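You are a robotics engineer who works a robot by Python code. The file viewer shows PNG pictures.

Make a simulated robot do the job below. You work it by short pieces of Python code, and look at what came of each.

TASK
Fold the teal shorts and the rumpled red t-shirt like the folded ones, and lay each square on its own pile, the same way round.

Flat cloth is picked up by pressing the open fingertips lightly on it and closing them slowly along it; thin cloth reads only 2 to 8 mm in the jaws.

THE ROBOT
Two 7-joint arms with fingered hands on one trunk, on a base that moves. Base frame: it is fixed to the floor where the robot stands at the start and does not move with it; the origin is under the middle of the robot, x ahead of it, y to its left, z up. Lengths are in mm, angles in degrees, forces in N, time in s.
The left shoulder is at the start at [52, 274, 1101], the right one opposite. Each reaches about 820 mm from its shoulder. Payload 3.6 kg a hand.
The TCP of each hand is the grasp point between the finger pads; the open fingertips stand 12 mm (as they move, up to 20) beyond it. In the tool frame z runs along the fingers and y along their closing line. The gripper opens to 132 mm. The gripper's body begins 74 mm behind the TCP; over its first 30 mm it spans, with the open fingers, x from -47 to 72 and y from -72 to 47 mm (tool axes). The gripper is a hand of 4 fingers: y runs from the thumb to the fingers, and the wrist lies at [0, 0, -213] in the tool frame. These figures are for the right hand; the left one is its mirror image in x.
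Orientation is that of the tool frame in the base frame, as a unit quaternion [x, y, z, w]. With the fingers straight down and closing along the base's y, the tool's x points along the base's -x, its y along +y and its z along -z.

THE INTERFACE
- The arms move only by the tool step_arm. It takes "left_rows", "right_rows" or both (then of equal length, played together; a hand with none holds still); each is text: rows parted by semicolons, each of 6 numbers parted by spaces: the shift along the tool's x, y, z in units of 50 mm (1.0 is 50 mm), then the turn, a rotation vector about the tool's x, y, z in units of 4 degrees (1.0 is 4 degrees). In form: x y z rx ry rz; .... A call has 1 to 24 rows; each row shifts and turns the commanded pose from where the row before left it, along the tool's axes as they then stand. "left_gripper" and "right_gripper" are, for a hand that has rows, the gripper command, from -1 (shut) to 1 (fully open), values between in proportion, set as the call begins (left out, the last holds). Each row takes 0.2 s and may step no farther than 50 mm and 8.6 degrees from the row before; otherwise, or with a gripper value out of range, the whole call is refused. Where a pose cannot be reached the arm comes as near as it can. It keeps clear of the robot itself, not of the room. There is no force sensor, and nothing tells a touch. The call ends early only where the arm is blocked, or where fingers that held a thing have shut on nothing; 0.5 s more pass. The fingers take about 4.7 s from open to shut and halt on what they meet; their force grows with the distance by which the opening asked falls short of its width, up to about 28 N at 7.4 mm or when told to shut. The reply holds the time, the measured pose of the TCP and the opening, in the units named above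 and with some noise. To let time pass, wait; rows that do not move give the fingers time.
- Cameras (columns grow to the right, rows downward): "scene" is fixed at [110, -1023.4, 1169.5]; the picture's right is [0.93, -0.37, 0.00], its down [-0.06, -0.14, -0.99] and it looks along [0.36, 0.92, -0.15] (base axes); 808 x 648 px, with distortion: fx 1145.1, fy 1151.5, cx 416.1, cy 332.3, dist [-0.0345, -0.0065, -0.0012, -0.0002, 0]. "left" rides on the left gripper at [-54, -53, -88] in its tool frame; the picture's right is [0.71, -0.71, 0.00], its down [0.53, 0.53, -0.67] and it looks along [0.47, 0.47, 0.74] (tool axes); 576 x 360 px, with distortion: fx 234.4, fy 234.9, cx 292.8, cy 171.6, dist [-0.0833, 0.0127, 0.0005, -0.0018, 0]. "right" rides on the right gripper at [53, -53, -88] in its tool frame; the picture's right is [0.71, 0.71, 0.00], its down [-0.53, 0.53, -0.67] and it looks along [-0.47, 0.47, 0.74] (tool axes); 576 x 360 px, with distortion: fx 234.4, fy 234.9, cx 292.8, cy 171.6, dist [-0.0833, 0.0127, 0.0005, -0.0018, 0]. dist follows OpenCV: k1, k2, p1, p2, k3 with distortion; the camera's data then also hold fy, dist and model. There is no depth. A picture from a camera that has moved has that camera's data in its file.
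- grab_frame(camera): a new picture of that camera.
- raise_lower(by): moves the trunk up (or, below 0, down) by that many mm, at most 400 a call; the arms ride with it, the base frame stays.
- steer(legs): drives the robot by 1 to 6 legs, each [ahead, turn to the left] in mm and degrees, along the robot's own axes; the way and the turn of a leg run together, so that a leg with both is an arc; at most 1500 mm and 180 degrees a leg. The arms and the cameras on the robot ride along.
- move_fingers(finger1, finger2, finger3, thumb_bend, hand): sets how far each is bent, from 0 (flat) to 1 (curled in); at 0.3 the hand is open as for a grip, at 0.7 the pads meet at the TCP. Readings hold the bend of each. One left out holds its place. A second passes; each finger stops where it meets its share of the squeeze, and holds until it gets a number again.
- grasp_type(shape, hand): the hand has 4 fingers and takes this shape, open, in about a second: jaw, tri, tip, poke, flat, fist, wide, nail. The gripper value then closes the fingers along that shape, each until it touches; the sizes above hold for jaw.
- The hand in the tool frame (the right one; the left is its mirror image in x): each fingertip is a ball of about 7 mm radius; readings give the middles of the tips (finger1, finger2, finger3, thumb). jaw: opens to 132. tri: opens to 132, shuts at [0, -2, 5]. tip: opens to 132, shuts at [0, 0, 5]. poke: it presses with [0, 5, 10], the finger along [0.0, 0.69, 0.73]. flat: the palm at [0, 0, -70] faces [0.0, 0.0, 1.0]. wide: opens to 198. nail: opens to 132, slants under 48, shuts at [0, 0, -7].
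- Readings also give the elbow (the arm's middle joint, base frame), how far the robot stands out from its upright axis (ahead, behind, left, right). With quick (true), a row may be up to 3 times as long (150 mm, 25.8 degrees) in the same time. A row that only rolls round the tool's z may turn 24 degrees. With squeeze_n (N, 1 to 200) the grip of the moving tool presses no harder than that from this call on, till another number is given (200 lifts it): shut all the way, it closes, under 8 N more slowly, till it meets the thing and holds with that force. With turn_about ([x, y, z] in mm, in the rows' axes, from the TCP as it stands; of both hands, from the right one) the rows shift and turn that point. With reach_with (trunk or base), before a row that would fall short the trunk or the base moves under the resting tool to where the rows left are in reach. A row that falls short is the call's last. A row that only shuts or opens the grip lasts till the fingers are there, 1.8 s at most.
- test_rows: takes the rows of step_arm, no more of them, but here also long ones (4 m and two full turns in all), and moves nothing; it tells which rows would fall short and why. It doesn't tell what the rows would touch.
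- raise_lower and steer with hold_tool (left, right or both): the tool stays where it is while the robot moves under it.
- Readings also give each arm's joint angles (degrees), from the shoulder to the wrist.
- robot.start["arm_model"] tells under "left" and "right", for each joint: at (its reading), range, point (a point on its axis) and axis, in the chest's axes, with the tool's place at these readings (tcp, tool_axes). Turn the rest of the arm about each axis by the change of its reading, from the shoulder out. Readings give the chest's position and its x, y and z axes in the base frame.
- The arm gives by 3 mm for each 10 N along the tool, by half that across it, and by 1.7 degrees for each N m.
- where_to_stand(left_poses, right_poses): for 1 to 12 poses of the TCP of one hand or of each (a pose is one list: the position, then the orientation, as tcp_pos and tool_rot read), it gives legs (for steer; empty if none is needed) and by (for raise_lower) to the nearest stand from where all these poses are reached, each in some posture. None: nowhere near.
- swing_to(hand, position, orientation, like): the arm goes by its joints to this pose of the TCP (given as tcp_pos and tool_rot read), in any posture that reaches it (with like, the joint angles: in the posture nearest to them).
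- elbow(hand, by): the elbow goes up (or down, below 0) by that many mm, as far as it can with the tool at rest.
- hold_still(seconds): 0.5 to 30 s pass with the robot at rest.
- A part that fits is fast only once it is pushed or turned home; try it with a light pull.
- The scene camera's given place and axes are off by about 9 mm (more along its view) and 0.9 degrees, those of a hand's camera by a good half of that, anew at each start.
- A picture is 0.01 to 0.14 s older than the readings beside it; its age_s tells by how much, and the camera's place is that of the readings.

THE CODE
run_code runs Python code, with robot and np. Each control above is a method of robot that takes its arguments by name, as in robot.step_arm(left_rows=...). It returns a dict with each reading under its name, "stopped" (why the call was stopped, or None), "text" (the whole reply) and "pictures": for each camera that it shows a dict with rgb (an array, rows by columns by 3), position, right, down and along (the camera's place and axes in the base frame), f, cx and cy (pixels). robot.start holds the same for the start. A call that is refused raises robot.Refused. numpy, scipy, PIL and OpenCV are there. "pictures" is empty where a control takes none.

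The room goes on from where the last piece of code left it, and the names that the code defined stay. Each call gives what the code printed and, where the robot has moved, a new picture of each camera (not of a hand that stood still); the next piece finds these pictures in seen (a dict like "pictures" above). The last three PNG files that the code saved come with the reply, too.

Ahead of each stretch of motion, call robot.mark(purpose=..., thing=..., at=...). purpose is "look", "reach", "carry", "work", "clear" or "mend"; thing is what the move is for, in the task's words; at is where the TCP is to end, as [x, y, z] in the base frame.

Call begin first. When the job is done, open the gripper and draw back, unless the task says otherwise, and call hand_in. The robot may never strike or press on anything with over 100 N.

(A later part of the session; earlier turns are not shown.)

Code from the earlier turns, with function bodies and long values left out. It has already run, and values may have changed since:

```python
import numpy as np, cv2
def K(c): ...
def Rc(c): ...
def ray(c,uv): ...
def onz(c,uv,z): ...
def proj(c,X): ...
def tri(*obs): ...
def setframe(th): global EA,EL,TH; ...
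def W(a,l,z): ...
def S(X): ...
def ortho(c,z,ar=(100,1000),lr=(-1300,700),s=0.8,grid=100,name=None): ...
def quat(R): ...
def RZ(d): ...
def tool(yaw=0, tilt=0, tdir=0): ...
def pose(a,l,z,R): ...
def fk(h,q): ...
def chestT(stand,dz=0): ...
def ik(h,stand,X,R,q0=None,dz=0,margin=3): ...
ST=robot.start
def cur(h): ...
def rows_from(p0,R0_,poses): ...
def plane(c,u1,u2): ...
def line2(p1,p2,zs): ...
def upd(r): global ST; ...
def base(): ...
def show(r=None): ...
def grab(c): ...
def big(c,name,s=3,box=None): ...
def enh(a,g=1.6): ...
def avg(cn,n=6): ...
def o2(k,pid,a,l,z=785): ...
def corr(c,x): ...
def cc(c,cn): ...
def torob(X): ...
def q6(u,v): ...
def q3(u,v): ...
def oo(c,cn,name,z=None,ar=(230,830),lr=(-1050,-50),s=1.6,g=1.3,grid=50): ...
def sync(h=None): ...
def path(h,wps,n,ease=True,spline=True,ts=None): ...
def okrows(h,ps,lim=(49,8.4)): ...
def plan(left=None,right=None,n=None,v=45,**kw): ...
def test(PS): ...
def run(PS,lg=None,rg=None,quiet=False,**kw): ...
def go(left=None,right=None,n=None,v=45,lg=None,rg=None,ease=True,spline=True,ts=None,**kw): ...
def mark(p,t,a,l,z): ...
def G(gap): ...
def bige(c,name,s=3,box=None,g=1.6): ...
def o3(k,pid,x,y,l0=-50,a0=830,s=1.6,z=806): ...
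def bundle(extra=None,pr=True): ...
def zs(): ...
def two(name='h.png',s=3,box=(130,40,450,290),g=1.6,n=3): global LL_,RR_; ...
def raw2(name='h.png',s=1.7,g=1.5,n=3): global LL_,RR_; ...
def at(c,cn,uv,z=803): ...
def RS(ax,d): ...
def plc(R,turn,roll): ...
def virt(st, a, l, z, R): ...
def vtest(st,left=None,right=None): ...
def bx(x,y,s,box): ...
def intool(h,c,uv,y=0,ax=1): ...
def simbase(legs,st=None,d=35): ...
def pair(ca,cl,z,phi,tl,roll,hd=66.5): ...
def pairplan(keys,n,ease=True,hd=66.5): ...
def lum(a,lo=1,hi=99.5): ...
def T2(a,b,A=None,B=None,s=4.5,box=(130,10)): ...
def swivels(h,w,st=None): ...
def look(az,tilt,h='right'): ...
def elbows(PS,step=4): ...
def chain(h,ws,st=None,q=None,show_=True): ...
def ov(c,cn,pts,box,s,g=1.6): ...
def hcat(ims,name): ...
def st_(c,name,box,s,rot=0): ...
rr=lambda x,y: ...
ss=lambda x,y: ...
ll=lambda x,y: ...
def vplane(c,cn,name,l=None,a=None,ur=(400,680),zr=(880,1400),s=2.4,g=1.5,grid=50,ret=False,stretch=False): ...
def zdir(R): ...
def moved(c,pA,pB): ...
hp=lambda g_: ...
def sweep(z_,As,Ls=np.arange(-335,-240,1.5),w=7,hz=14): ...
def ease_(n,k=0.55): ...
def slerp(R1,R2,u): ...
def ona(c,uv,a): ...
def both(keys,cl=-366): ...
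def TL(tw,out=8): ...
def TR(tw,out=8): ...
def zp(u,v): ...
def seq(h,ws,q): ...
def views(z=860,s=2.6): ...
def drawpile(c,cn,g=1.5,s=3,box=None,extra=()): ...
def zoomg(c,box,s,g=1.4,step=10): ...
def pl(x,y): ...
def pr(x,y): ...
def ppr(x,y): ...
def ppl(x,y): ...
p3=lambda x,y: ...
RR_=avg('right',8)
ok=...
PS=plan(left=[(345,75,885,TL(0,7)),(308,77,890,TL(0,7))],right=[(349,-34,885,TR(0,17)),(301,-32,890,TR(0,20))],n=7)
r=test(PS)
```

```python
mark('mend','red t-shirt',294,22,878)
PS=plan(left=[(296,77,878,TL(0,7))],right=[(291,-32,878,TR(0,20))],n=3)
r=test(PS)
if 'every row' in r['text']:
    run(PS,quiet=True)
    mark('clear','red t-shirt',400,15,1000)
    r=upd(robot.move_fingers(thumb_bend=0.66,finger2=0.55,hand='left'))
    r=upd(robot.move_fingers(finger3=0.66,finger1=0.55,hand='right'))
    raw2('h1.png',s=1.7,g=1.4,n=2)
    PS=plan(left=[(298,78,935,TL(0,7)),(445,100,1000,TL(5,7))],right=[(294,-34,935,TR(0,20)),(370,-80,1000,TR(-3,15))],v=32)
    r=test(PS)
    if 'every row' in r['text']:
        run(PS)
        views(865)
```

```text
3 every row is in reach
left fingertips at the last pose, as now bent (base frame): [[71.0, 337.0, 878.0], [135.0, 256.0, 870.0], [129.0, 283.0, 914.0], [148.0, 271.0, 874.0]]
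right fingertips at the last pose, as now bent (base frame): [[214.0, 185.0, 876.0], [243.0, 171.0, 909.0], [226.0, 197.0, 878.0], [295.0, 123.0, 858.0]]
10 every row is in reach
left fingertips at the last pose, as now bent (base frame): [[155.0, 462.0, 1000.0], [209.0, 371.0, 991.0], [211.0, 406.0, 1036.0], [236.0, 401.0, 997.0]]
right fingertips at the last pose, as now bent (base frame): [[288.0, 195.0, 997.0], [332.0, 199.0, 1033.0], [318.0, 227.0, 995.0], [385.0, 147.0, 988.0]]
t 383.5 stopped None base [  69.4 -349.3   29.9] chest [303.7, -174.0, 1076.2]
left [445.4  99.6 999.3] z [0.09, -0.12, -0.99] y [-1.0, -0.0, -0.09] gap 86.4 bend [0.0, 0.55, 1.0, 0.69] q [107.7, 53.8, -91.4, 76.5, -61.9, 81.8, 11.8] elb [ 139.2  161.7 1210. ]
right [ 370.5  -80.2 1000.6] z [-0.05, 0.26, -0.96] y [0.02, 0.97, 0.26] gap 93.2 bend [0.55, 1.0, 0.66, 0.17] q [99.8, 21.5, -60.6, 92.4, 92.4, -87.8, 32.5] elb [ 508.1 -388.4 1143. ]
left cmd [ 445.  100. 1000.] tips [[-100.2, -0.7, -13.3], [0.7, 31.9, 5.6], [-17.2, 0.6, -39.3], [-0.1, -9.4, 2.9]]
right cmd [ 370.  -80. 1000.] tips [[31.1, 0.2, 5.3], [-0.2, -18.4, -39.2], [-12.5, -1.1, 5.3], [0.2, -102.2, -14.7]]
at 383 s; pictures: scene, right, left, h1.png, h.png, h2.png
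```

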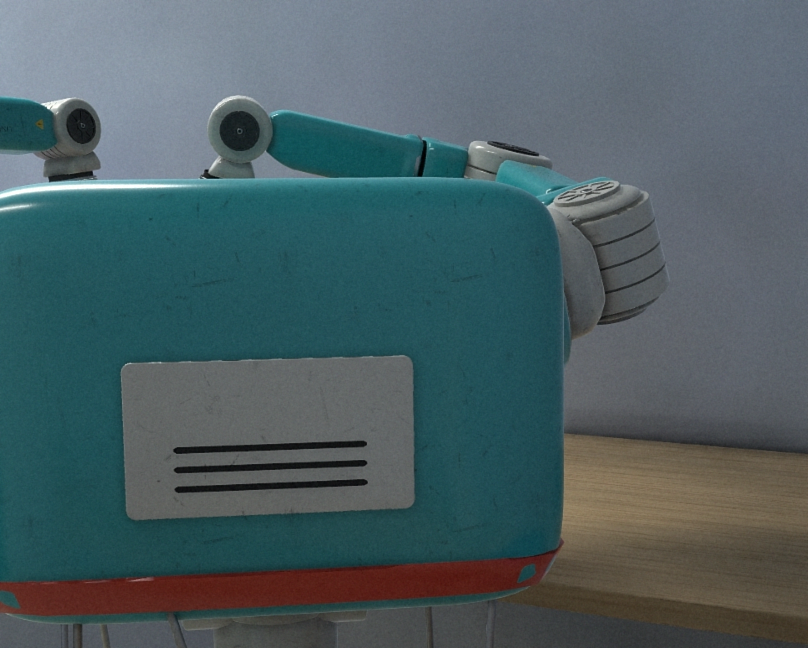

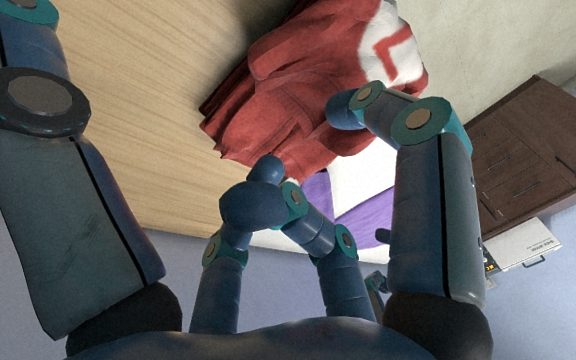

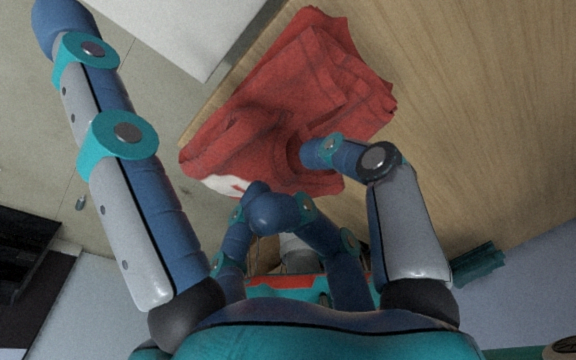

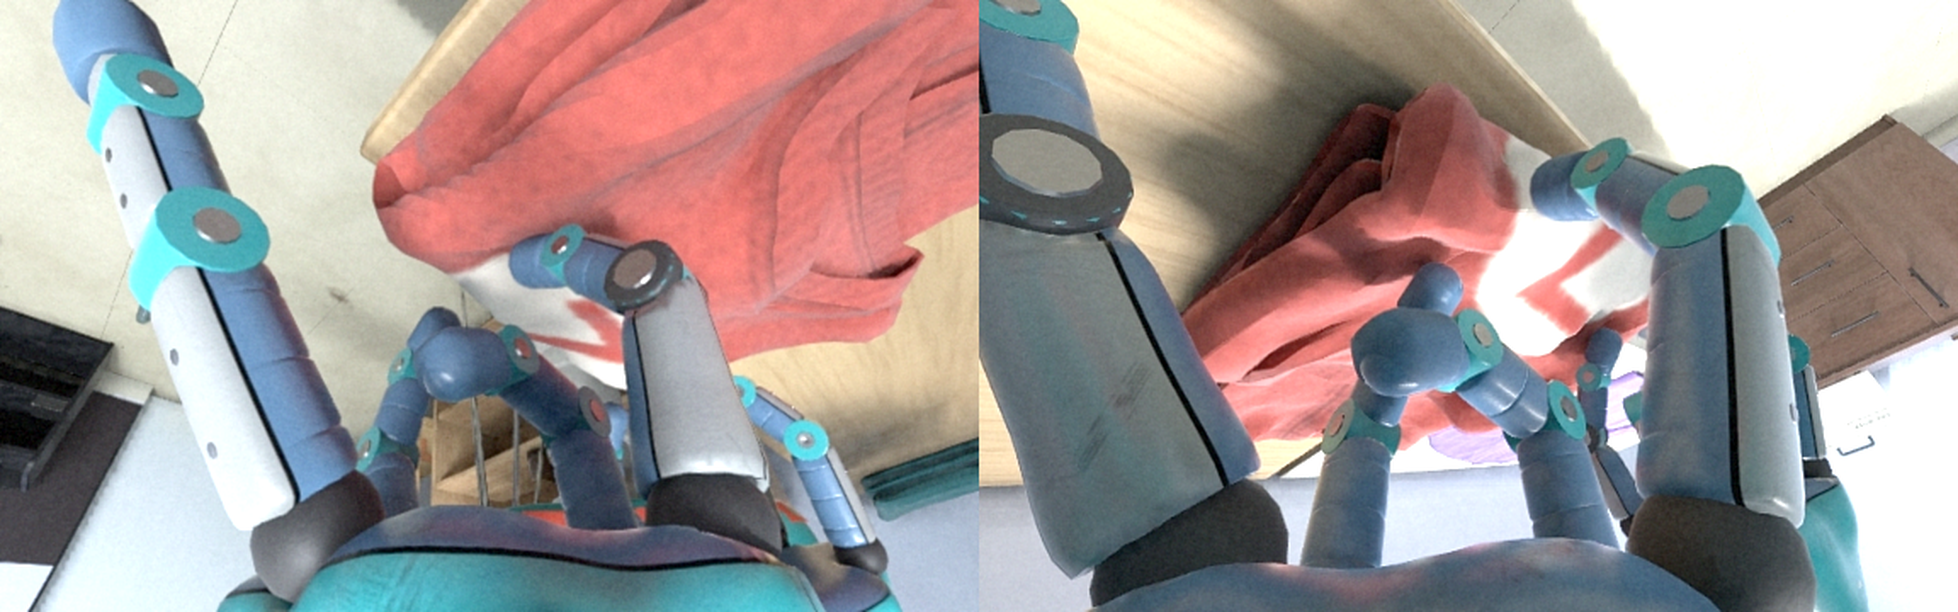

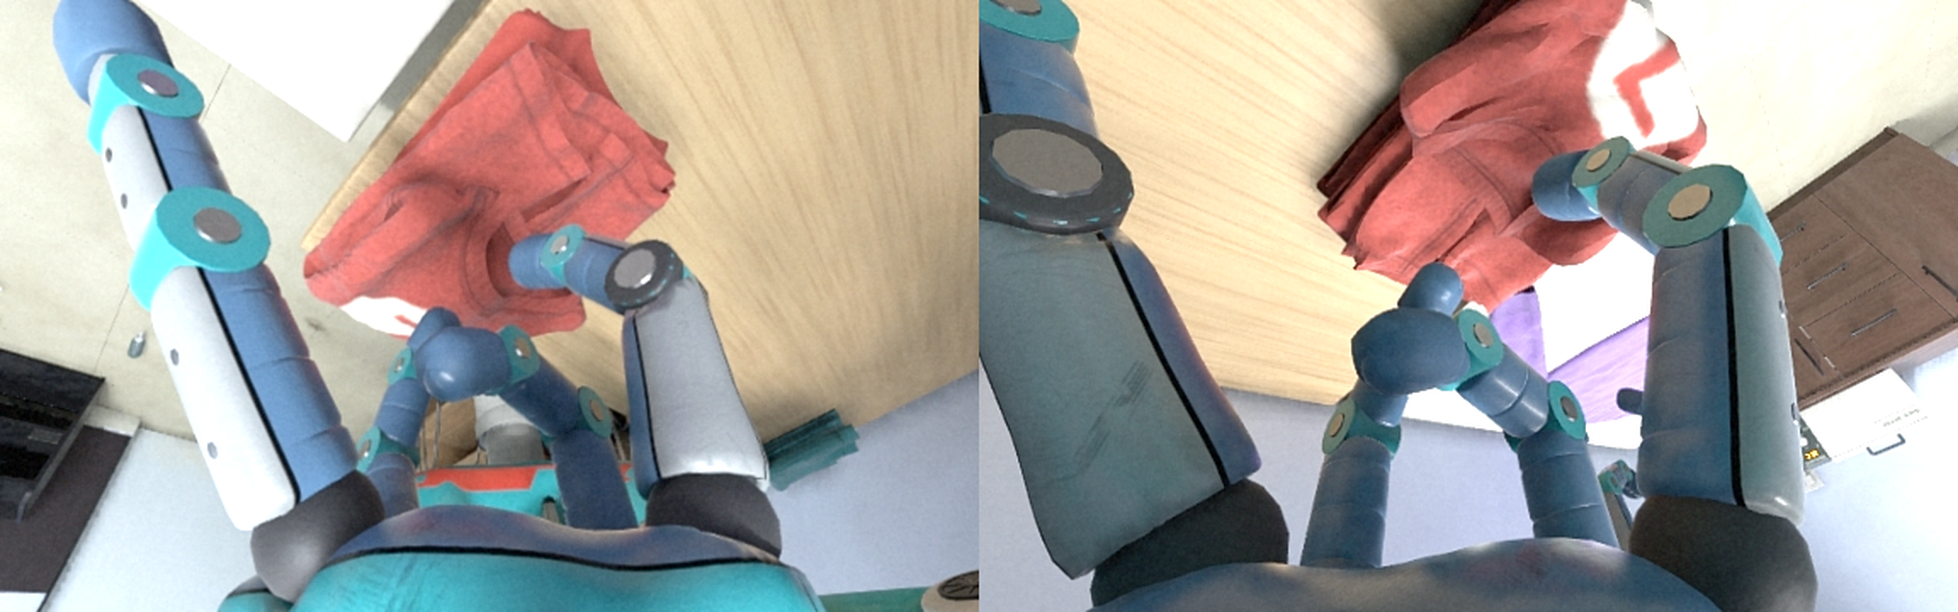

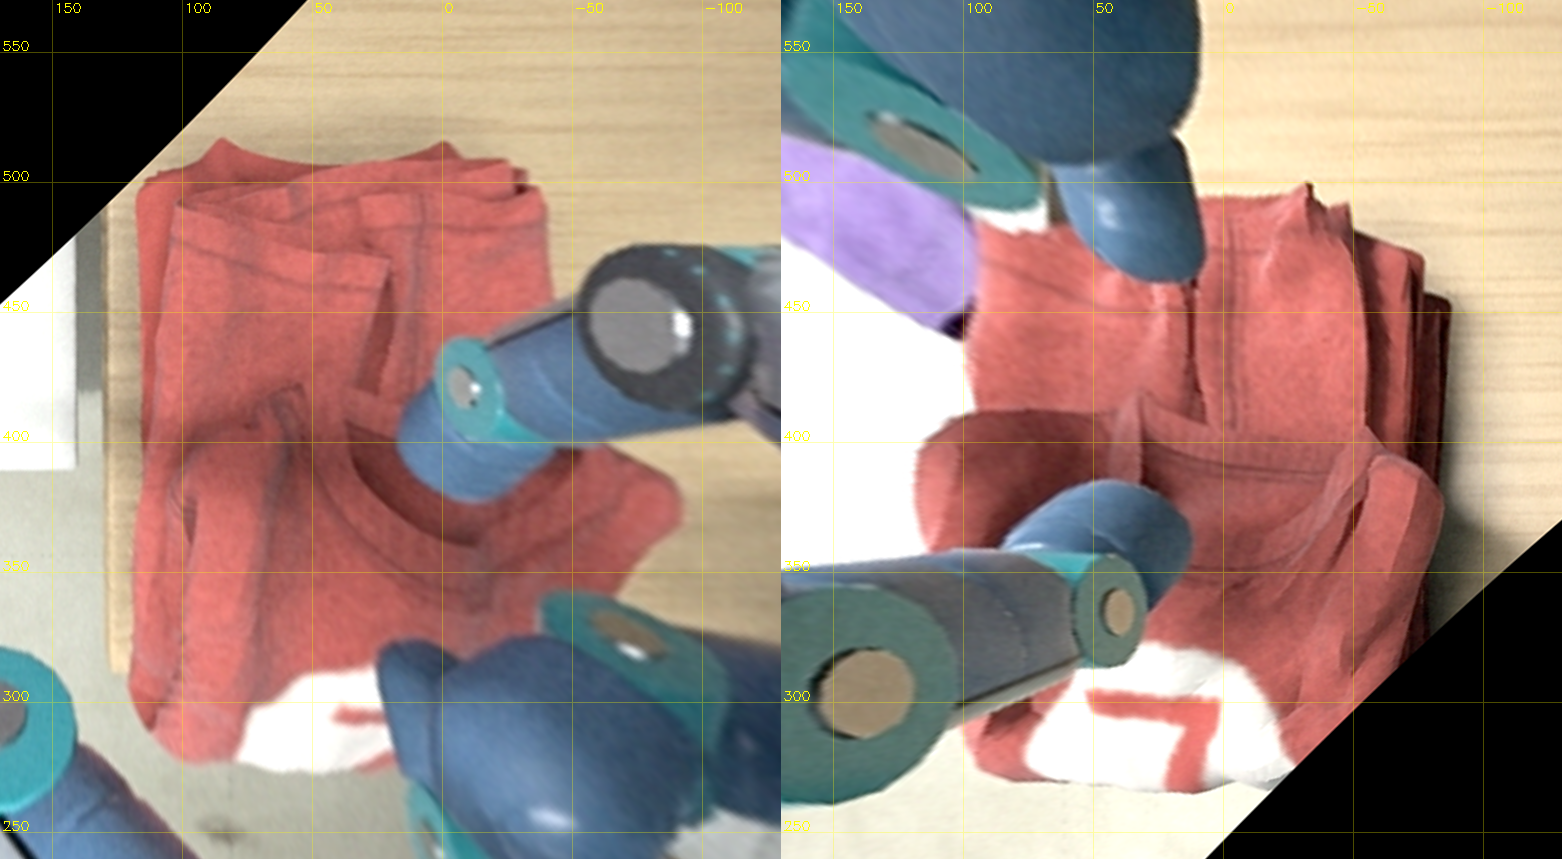

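```python
LL_=avg('left',8);RR_=avg('right',8)
L2,R2=LL_,RR_
zoomg(LL_,(170,0,420,215),6,g=1.5).save('h1.png');zoomg(RR_,(190,0,440,200),6,g=1.5).save('h2.png')
print(np.round(S(LL_['position'])),np.round(S(RR_['position'])))
```

```text
[ 491.  164. 1083.] [ 321. -156. 1074.]
at 383 s; pictures: h1.png, h2.png
```

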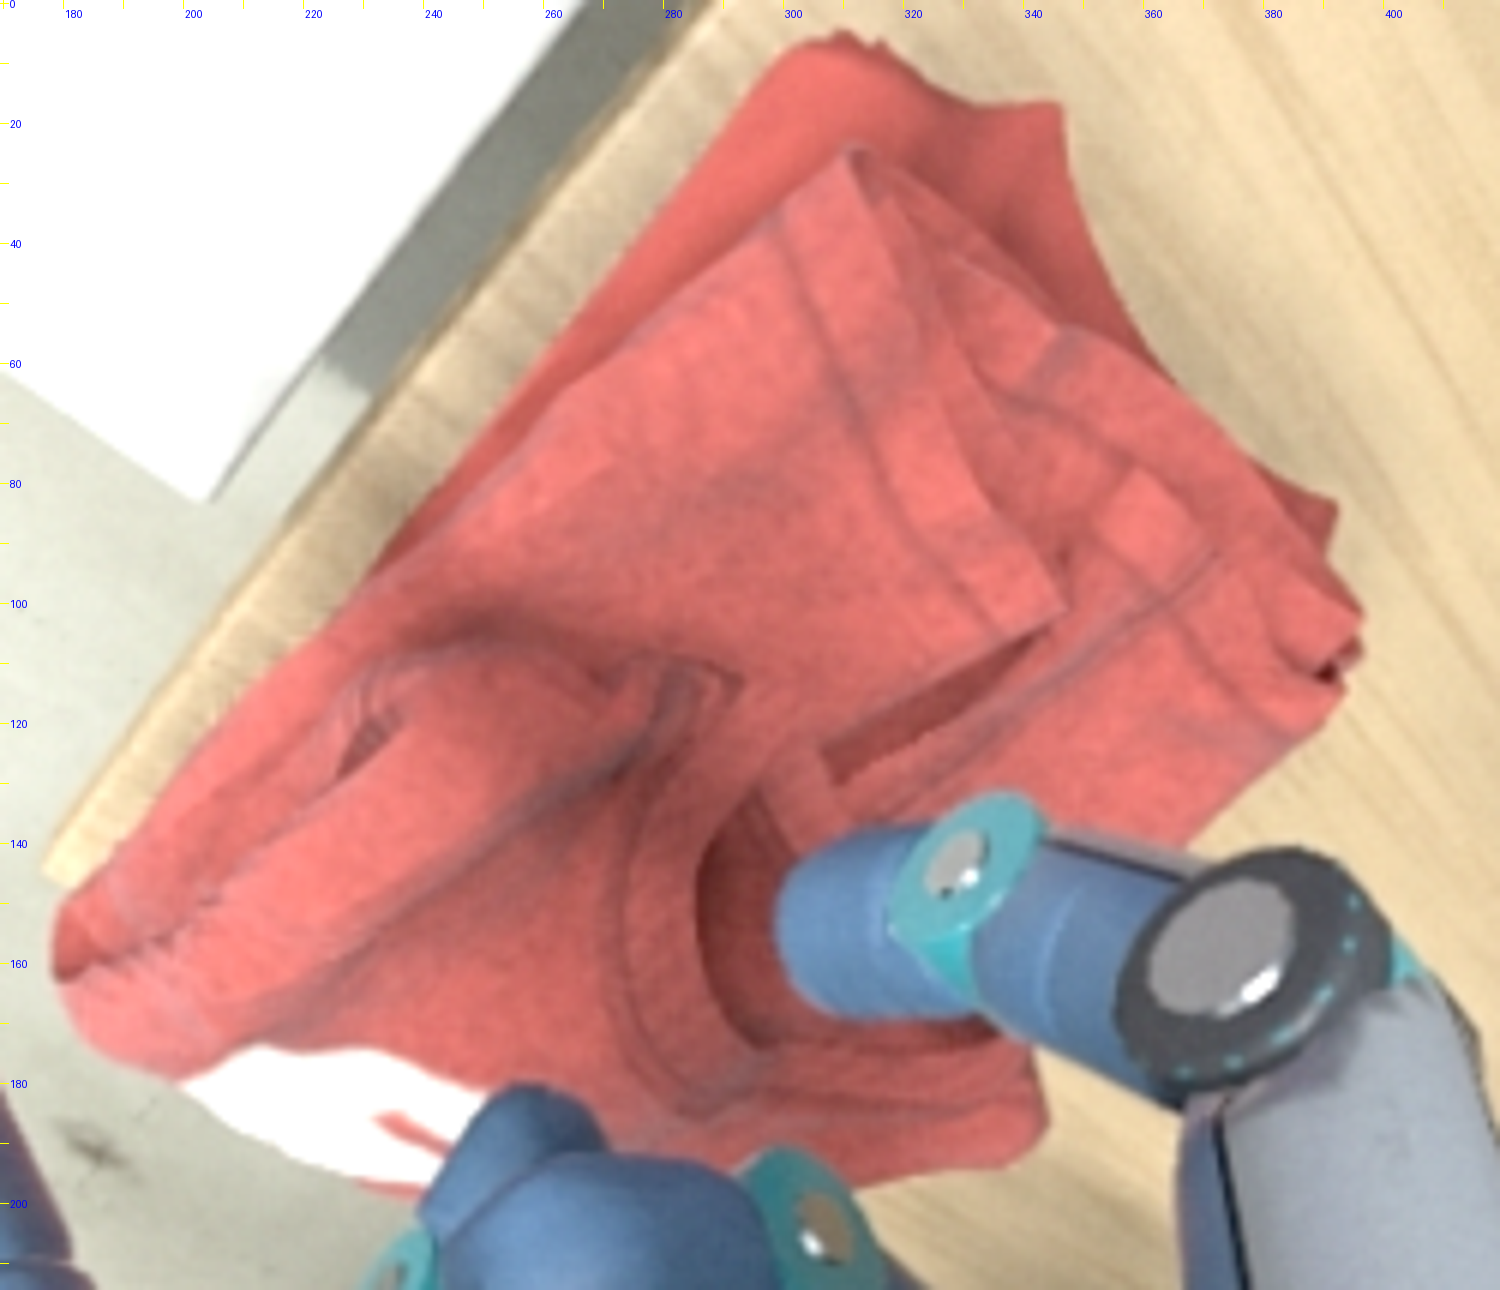

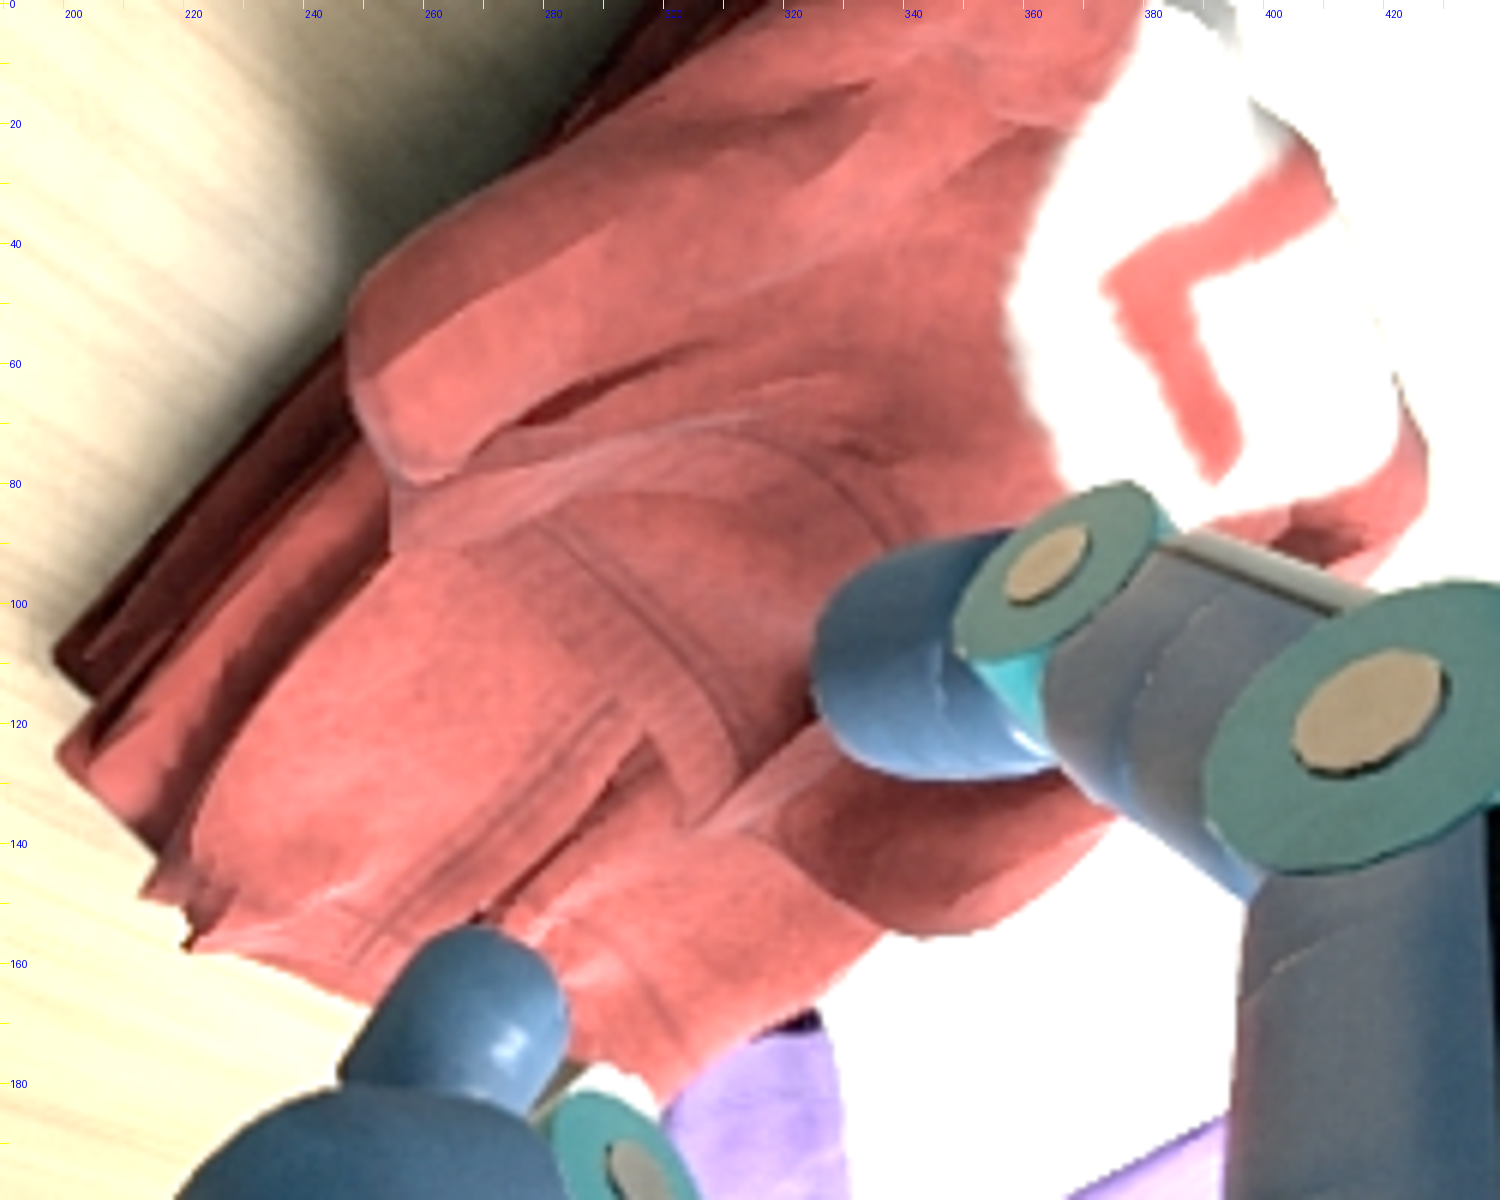

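```python
pairs=dict(collarL=((800,722),(685,835)),neckjoinL=((757,787),(742,772)),flapedge_at_collar=((835,782),(645,735)),seam_at_collar=((865,822),(620,700)),shoulderLtop=((510,640),(930,935)),shoulderLtop2=((470,690),(1000,925)),shoulderR=((1048,1120),(352,330)),shoulderR2=((1030,1065),(400,480)),seamhem=((1160,600),(375,915)),hemR=((1362,612),(186,948)),flapcorner=((1062,608),(490,915)),barL=((375,1117),(1240,440)),neckfront=((700,1118),(850,490)))
for k,(a,b) in pairs.items():
    X,e=tri((cc(LL_,'left'),pl(*a)),(cc(RR_,'right'),pr(*b)));print(k,S(X),e)
for k,p in dict(seamL1=(745,680),seamL2=(660,655),seamL3=(510,638),shLout=(370,680),pileCollarL=(1060,100),pileCollarR=(1338,500),hemL=(852,148)).items():
    print(k,[at(LL_,'left',pl(*p),z).round().tolist() for z in (835,850,865,880,890)])
for k,p in dict(collarR=(392,552),seamR=(400,480),shRout=(350,320),shRmid=(450,400)).items():
    print(k,[at(RR_,'right',pr(*p),z).round().tolist() for z in (855,865,875,885)])
```

```text
collarL [421.9  37.  859.4] [0.6, 0.6]
neckjoinL [404.9  33.7 859.2] [1.1, 1.1]
flapedge_at_collar [413.3  17.1 850.7] [0.5, 0.5]
seam_at_collar [410.6   5.8 851.5] [1.1, 1.1]
shoulderLtop [404.3  93.8 873.8] [1.1, 1.1]
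shoulderLtop2 [392.8  96.1 879.8] [4.0, 4.0]
shoulderR [384.7 -83.4 866.5] [3.1, 3.1]
shoulderR2 [395.9 -63.6 868.2] [1.1, 1.1]
seamhem [481.6   0.9 853.1] [1.4, 1.4]
hemR [507.9 -29.  857.1] [1.9, 1.9]
flapcorner [466.6  18.  857.6] [2.9, 2.9]
barL [297.   44.  868.8] [0.2, 0.2]
neckfront [346.8  -8.3 876.1] [2.6, 2.6]
seamL1 [[414.0, 39.0, 835.0], [418.0, 47.0, 850.0], [422.0, 54.0, 865.0], [427.0, 62.0, 880.0], [430.0, 67.0, 890.0]]
seamL2 [[407.0, 56.0, 835.0], [411.0, 62.0, 850.0], [416.0, 69.0, 865.0], [421.0, 76.0, 880.0], [424.0, 80.0, 890.0]]
seamL3 [[391.0, 80.0, 835.0], [396.0, 86.0, 850.0], [402.0, 91.0, 865.0], [408.0, 96.0, 880.0], [412.0, 99.0, 890.0]]
shLout [[366.0, 95.0, 835.0], [374.0, 100.0, 850.0], [381.0, 104.0, 865.0], [388.0, 108.0, 880.0], [393.0, 111.0, 890.0]]
pileCollarL [[522.0, 75.0, 835.0], [520.0, 80.0, 850.0], [518.0, 85.0, 865.0], [516.0, 91.0, 880.0], [514.0, 95.0, 890.0]]
pileCollarR [[520.0, -23.0, 835.0], [518.0, -11.0, 850.0], [516.0, -0.0, 865.0], [514.0, 11.0, 880.0], [513.0, 19.0, 890.0]]
hemL [[493.0, 94.0, 835.0], [493.0, 98.0, 850.0], [492.0, 102.0, 865.0], [492.0, 107.0, 880.0], [492.0, 110.0, 890.0]]
collarR [[410.0, -50.0, 855.0], [406.0, -55.0, 865.0], [402.0, -60.0, 875.0], [399.0, -64.0, 885.0]]
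seamR [[399.0, -57.0, 855.0], [396.0, -62.0, 865.0], [393.0, -66.0, 875.0], [389.0, -70.0, 885.0]]
shRout [[384.0, -79.0, 855.0], [381.0, -83.0, 865.0], [379.0, -86.0, 875.0], [376.0, -89.0, 885.0]]
shRmid [[384.0, -60.0, 855.0], [381.0, -64.0, 865.0], [379.0, -68.0, 875.0], [376.0, -72.0, 885.0]]
at 383 s; pictures: none, as the robot has not moved
```

```python
mark('mend','red t-shirt',395,6,872)
r=upd(robot.move_fingers(thumb_bend=0.57,finger2=0.575,hand='left'))
r=upd(robot.move_fingers(finger3=0.57,finger1=0.575,hand='right'))
PS=plan(left=[(403,73,920,TL(-6,7)),(402,71,873,TL(-8,7))],right=[(388,-62,920,TR(-8,14)),(388,-60,870,TR(-8,14))],v=30)
r=test(PS)
if 'every row' in r['text']:
    run(PS)
    two('h2.png',s=3,g=1.6,n=3)
```

```text
6 every row is in reach
left fingertips at the last pose, as now bent (base frame): [[147.0, 411.0, 873.0], [202.0, 321.0, 870.0], [209.0, 361.0, 908.0], [241.0, 363.0, 863.0]]
right fingertips at the last pose, as now bent (base frame): [[288.0, 224.0, 869.0], [331.0, 229.0, 904.0], [326.0, 265.0, 862.0], [382.0, 173.0, 860.0]]
t 386.8 stopped None base [  69.5 -349.3   29.9] chest [303.5, -173.8, 1074.8]
left [401.9  71.1 871.7] z [-0.14, -0.12, -0.98] y [-0.99, 0.0, 0.14] gap 90.4 bend [0.0, 0.57, 1.0, 0.56] q [99.7, 49.3, -98.4, 83.3, -63.4, 77.5, 17.6] elb [ 159.1  163.6 1161.9]
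right [388.2 -59.7 869.9] z [-0.13, 0.24, -0.96] y [0.03, 0.97, 0.24] gap 92.5 bend [0.57, 1.0, 0.56, 0.17] q [86.8, 17.1, -68.0, 86.1, 84.2, -78.1, 25.4] elb [ 508.8 -386.2 1057.9]
left cmd [402.  71. 873.] tips [[-100.2, -0.7, -13.3], [0.5, 28.1, 5.8], [-17.2, 0.6, -39.3], [0.0, -30.1, 5.1]]
right cmd [388. -60. 870.] tips [[27.9, 0.1, 5.4], [-0.2, -18.4, -39.2], [-29.9, 0.3, 5.0], [0.2, -102.2, -14.7]]
at 388 s; pictures: scene, right, left, h2.png
```

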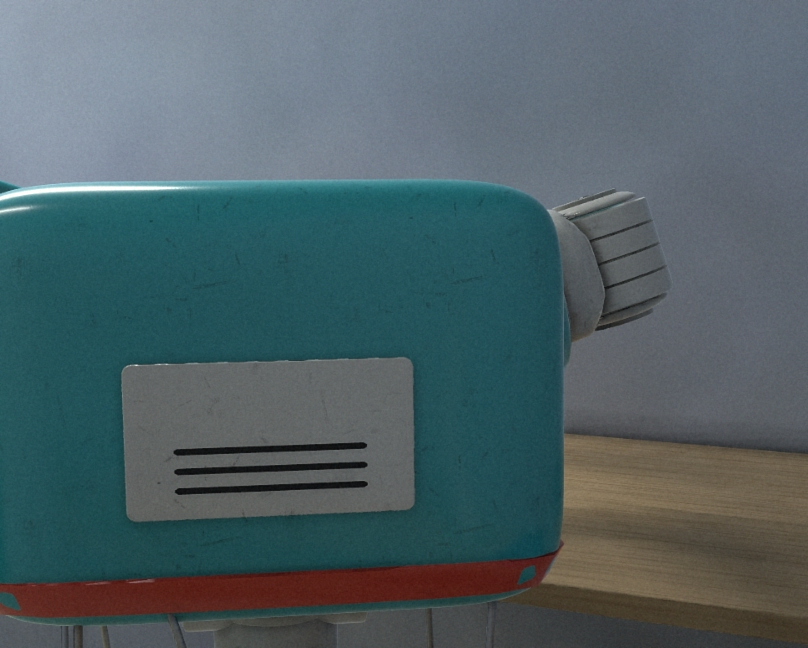

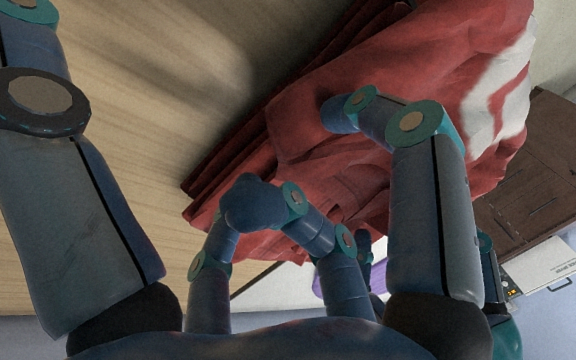

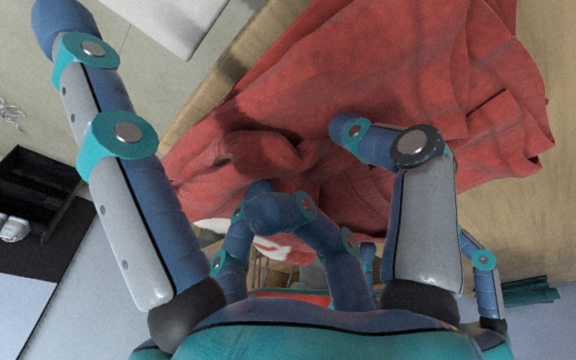

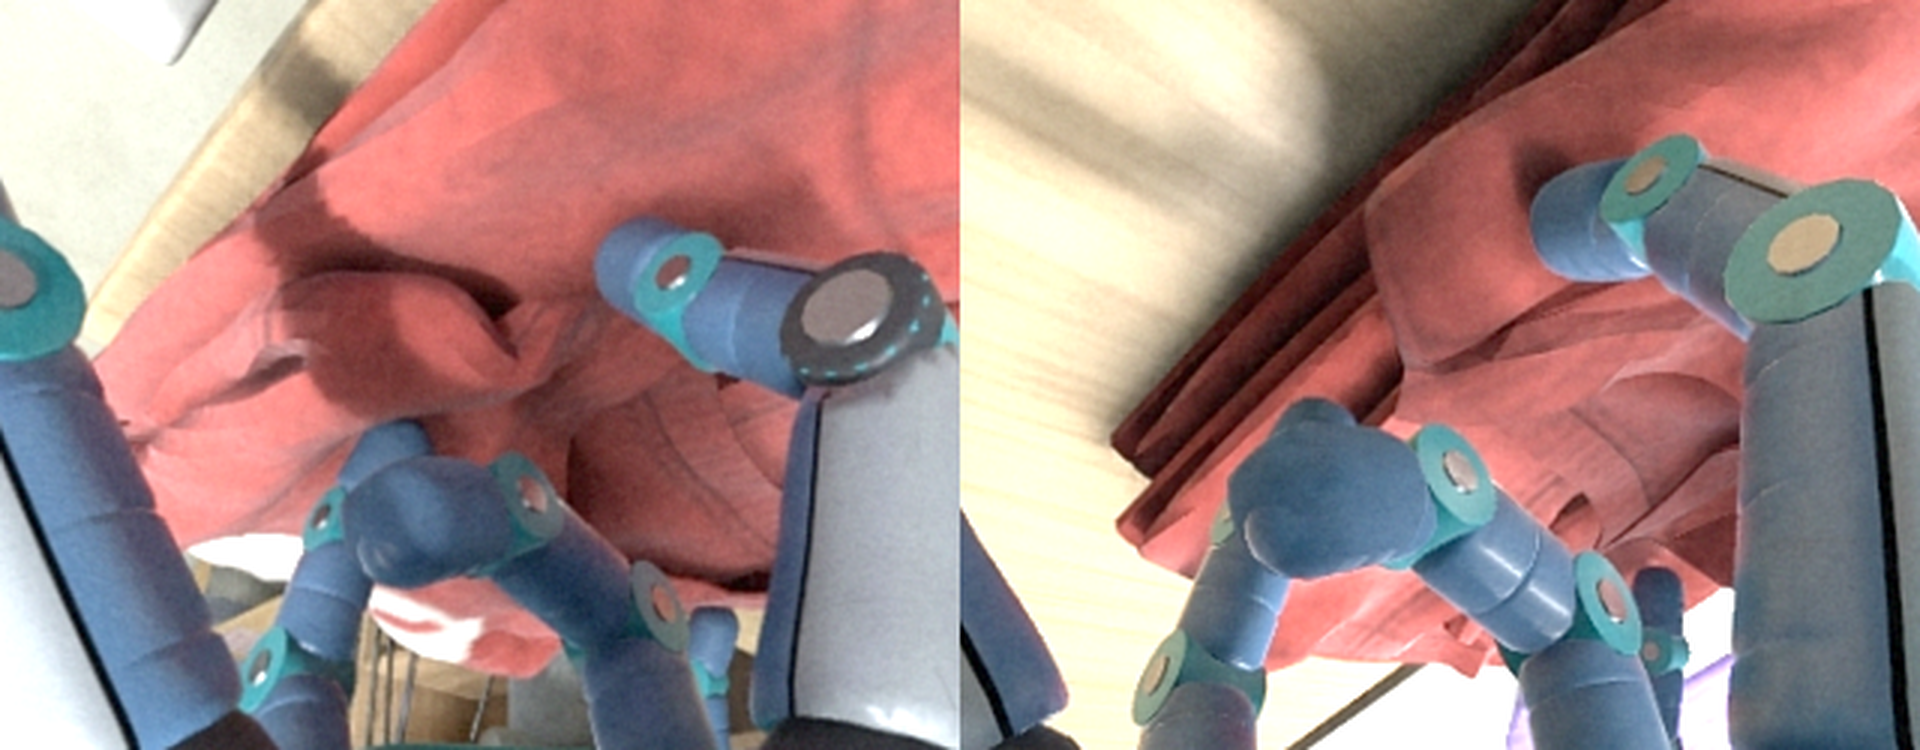

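```python
go(left=[(402,71,870,TL(-8,7))],right=[(388,-60,866.5,TR(-8,14))],n=1,quiet=True)
r=upd(robot.move_fingers(thumb_bend=0.79,finger2=0.79,hand='left'))
r=upd(robot.move_fingers(finger3=0.79,finger1=0.79,hand='right'))
print(S(ST['left_tcp_pos']),S(ST['right_tcp_pos']),r['left_fingertips'],r['right_fingertips'])
two('h2.png',s=3,g=1.6,n=3)
```

```text
[401.7  71.2 869.4] [388.2 -59.9 866.8] [[-100.2, -0.7, -13.3], [0.4, 10.8, 2.6], [-17.2, 0.6, -39.3], [-0.4, -2.9, 3.6]] [[4.1, 0.5, -0.7], [-0.2, -18.4, -39.2], [-4.3, -0.3, 0.1], [0.2, -102.2, -14.7]]
at 392 s; pictures: scene, right, left, h2.png
```

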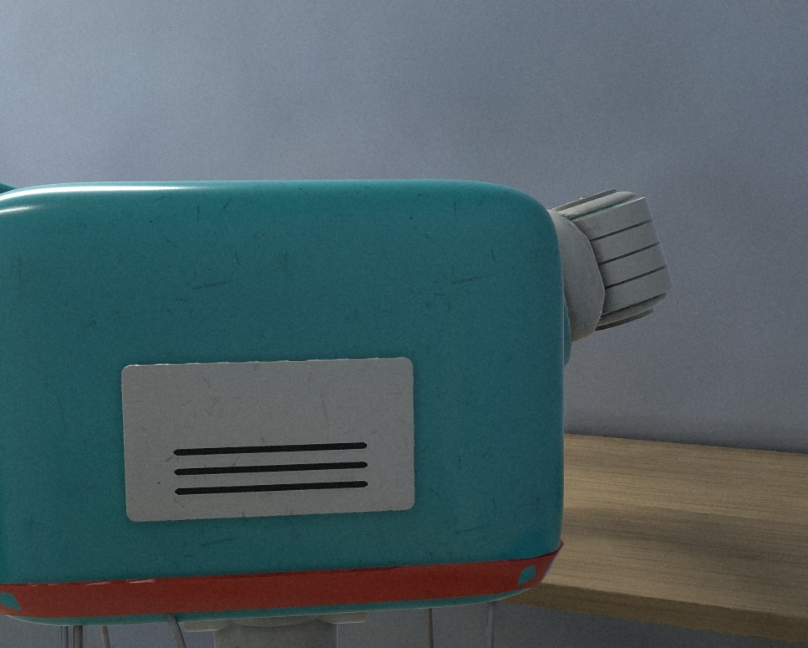

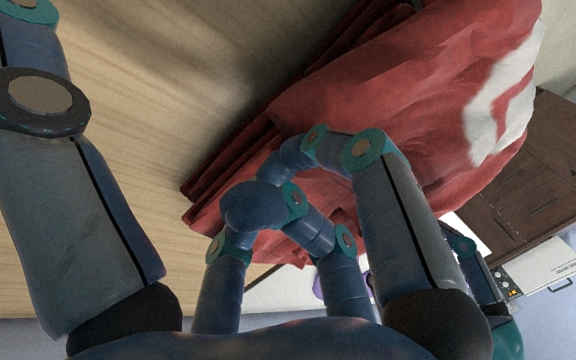

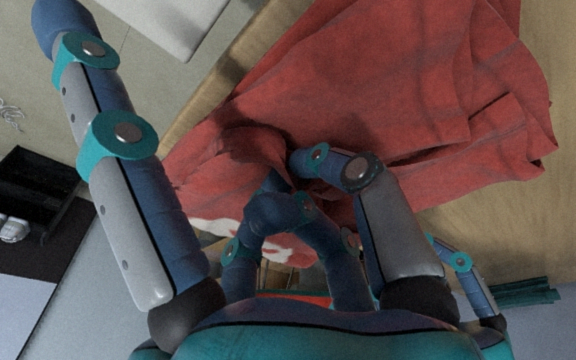

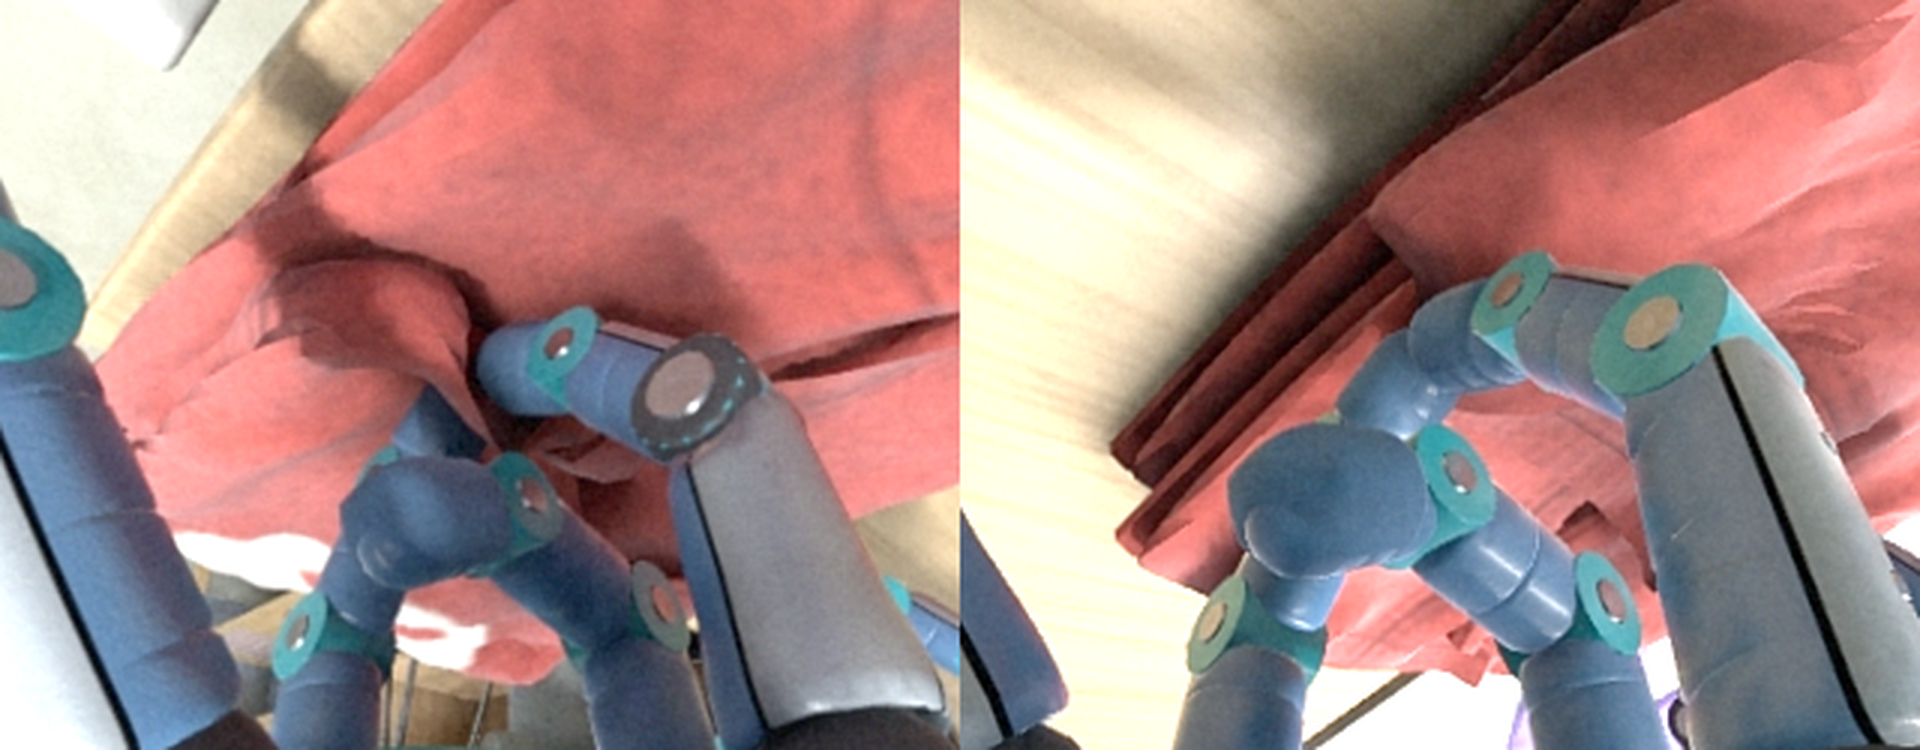

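```python
mark('mend','red t-shirt',386,-56,860)
r=upd(robot.move_fingers(finger3=0.56,finger1=0.565,hand='right'))
go(right=[(386,-56,860,RZ(-10)@TR(-3,14))],n=2)
two('h1.png',s=3,g=1.6,n=2)
```

```text
t 393.4 stopped None base [  69.5 -349.3   29.9] chest [303.9, -173.7, 1073.6]
left [401.8  71.  869.5] z [-0.14, -0.12, -0.98] y [-0.99, 0.0, 0.14] gap 86.0 bend [0.0, 0.69, 1.0, 0.73] q [99.6, 49.4, -98.4, 83.4, -63.6, 77.4, 17.6] elb [ 159.7  164.4 1160.1]
right [386.4 -56.2 860.8] z [-0.01, 0.25, -0.97] y [0.18, 0.95, 0.24] gap 93.0 bend [0.56, 1.0, 0.56, 0.17] q [89.5, 15.6, -72.0, 88.2, 78.6, -77.9, 40.3] elb [ 503.1 -375.2 1066.9]
right cmd [386. -56. 860.] tips [[29.7, -0.5, 5.5], [-0.2, -18.4, -39.2], [-29.4, 0.1, 4.9], [0.2, -102.2, -14.7]]
at 393 s; pictures: scene, right, h1.png
```

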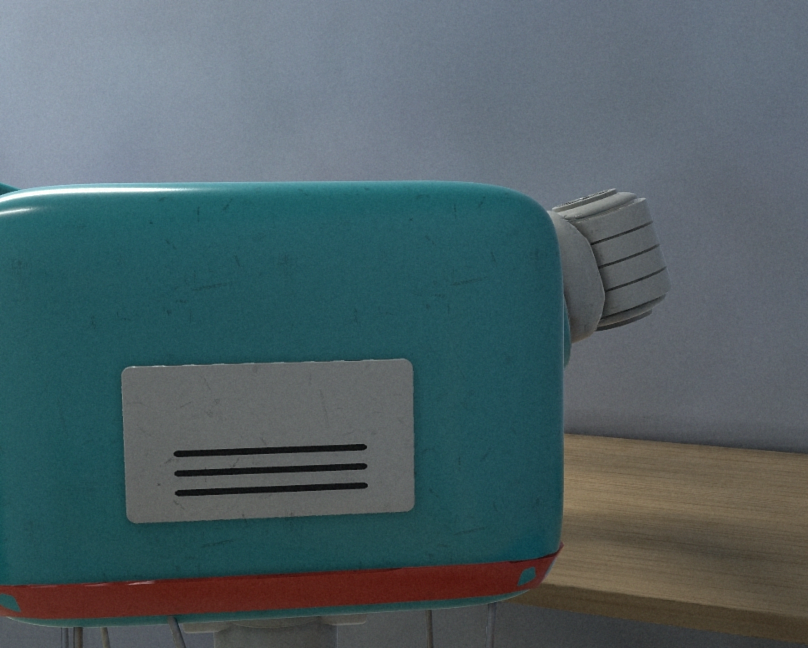

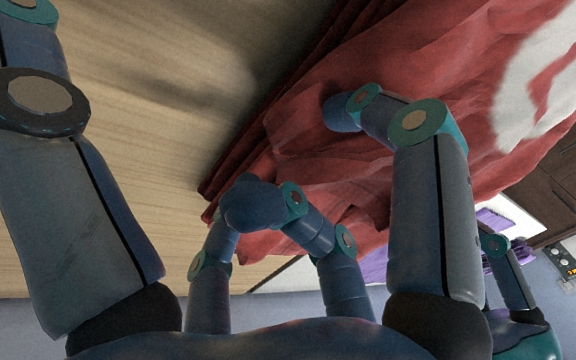

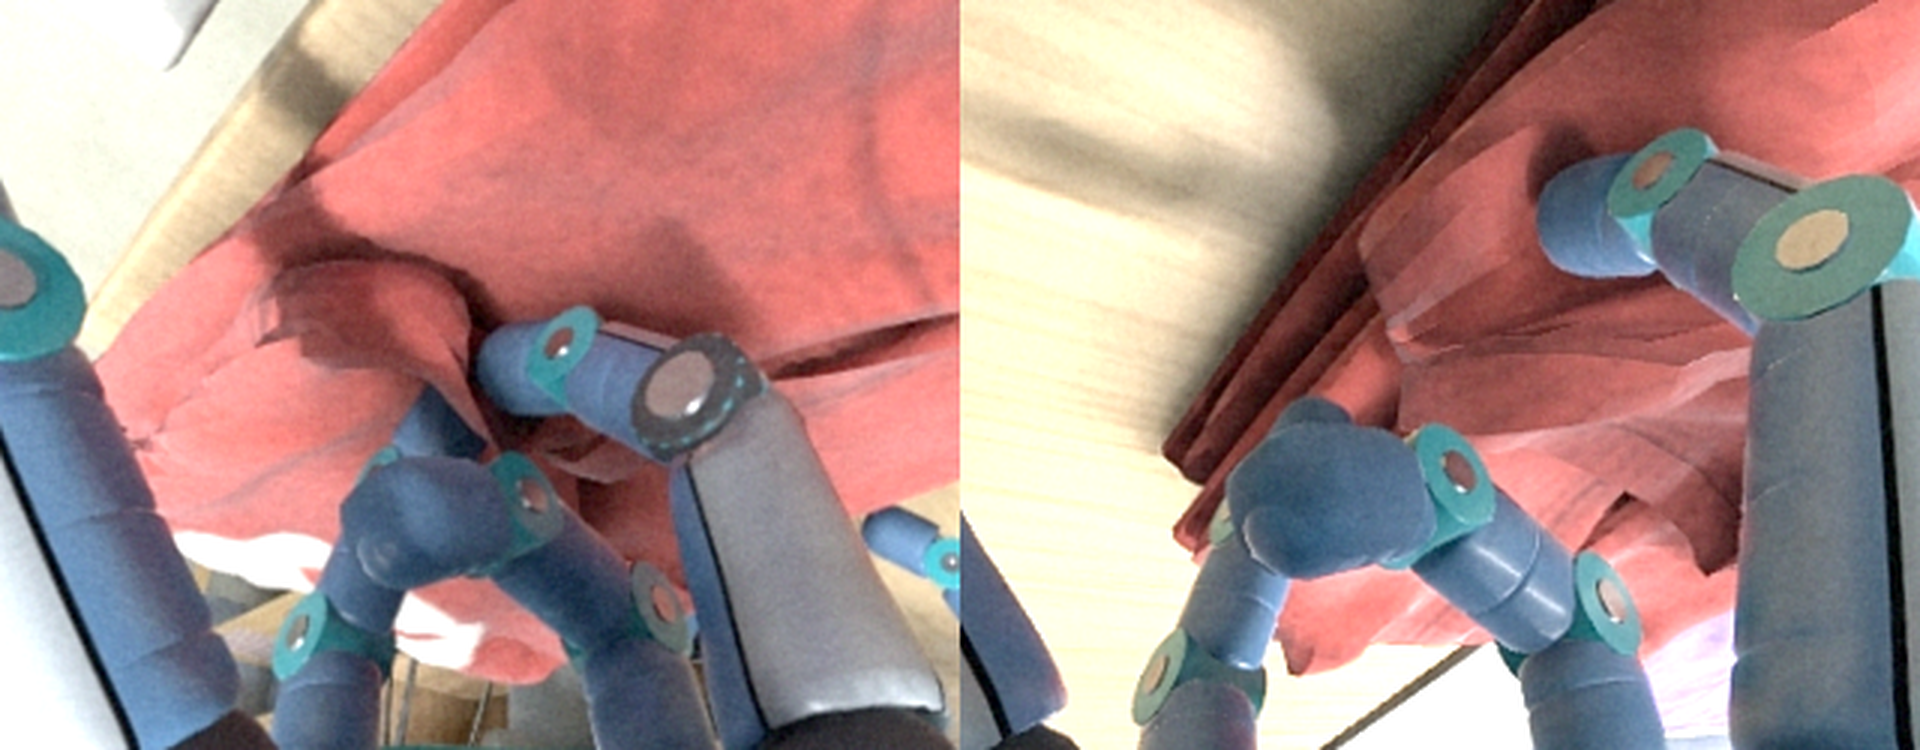

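```python
r=upd(robot.move_fingers(finger3=0.79,finger1=0.79,hand='right'))
print(S(ST['right_tcp_pos']),r['right_fingertips'])
two('h2.png',s=3,g=1.6,n=3)
```

```text
[386.3 -56.2 860.5] [[6.9, 0.3, 2.5], [-0.2, -18.4, -39.2], [-6.8, 0.1, 2.3], [0.2, -102.2, -14.7]]
at 395 s; pictures: scene, right, h2.png
```

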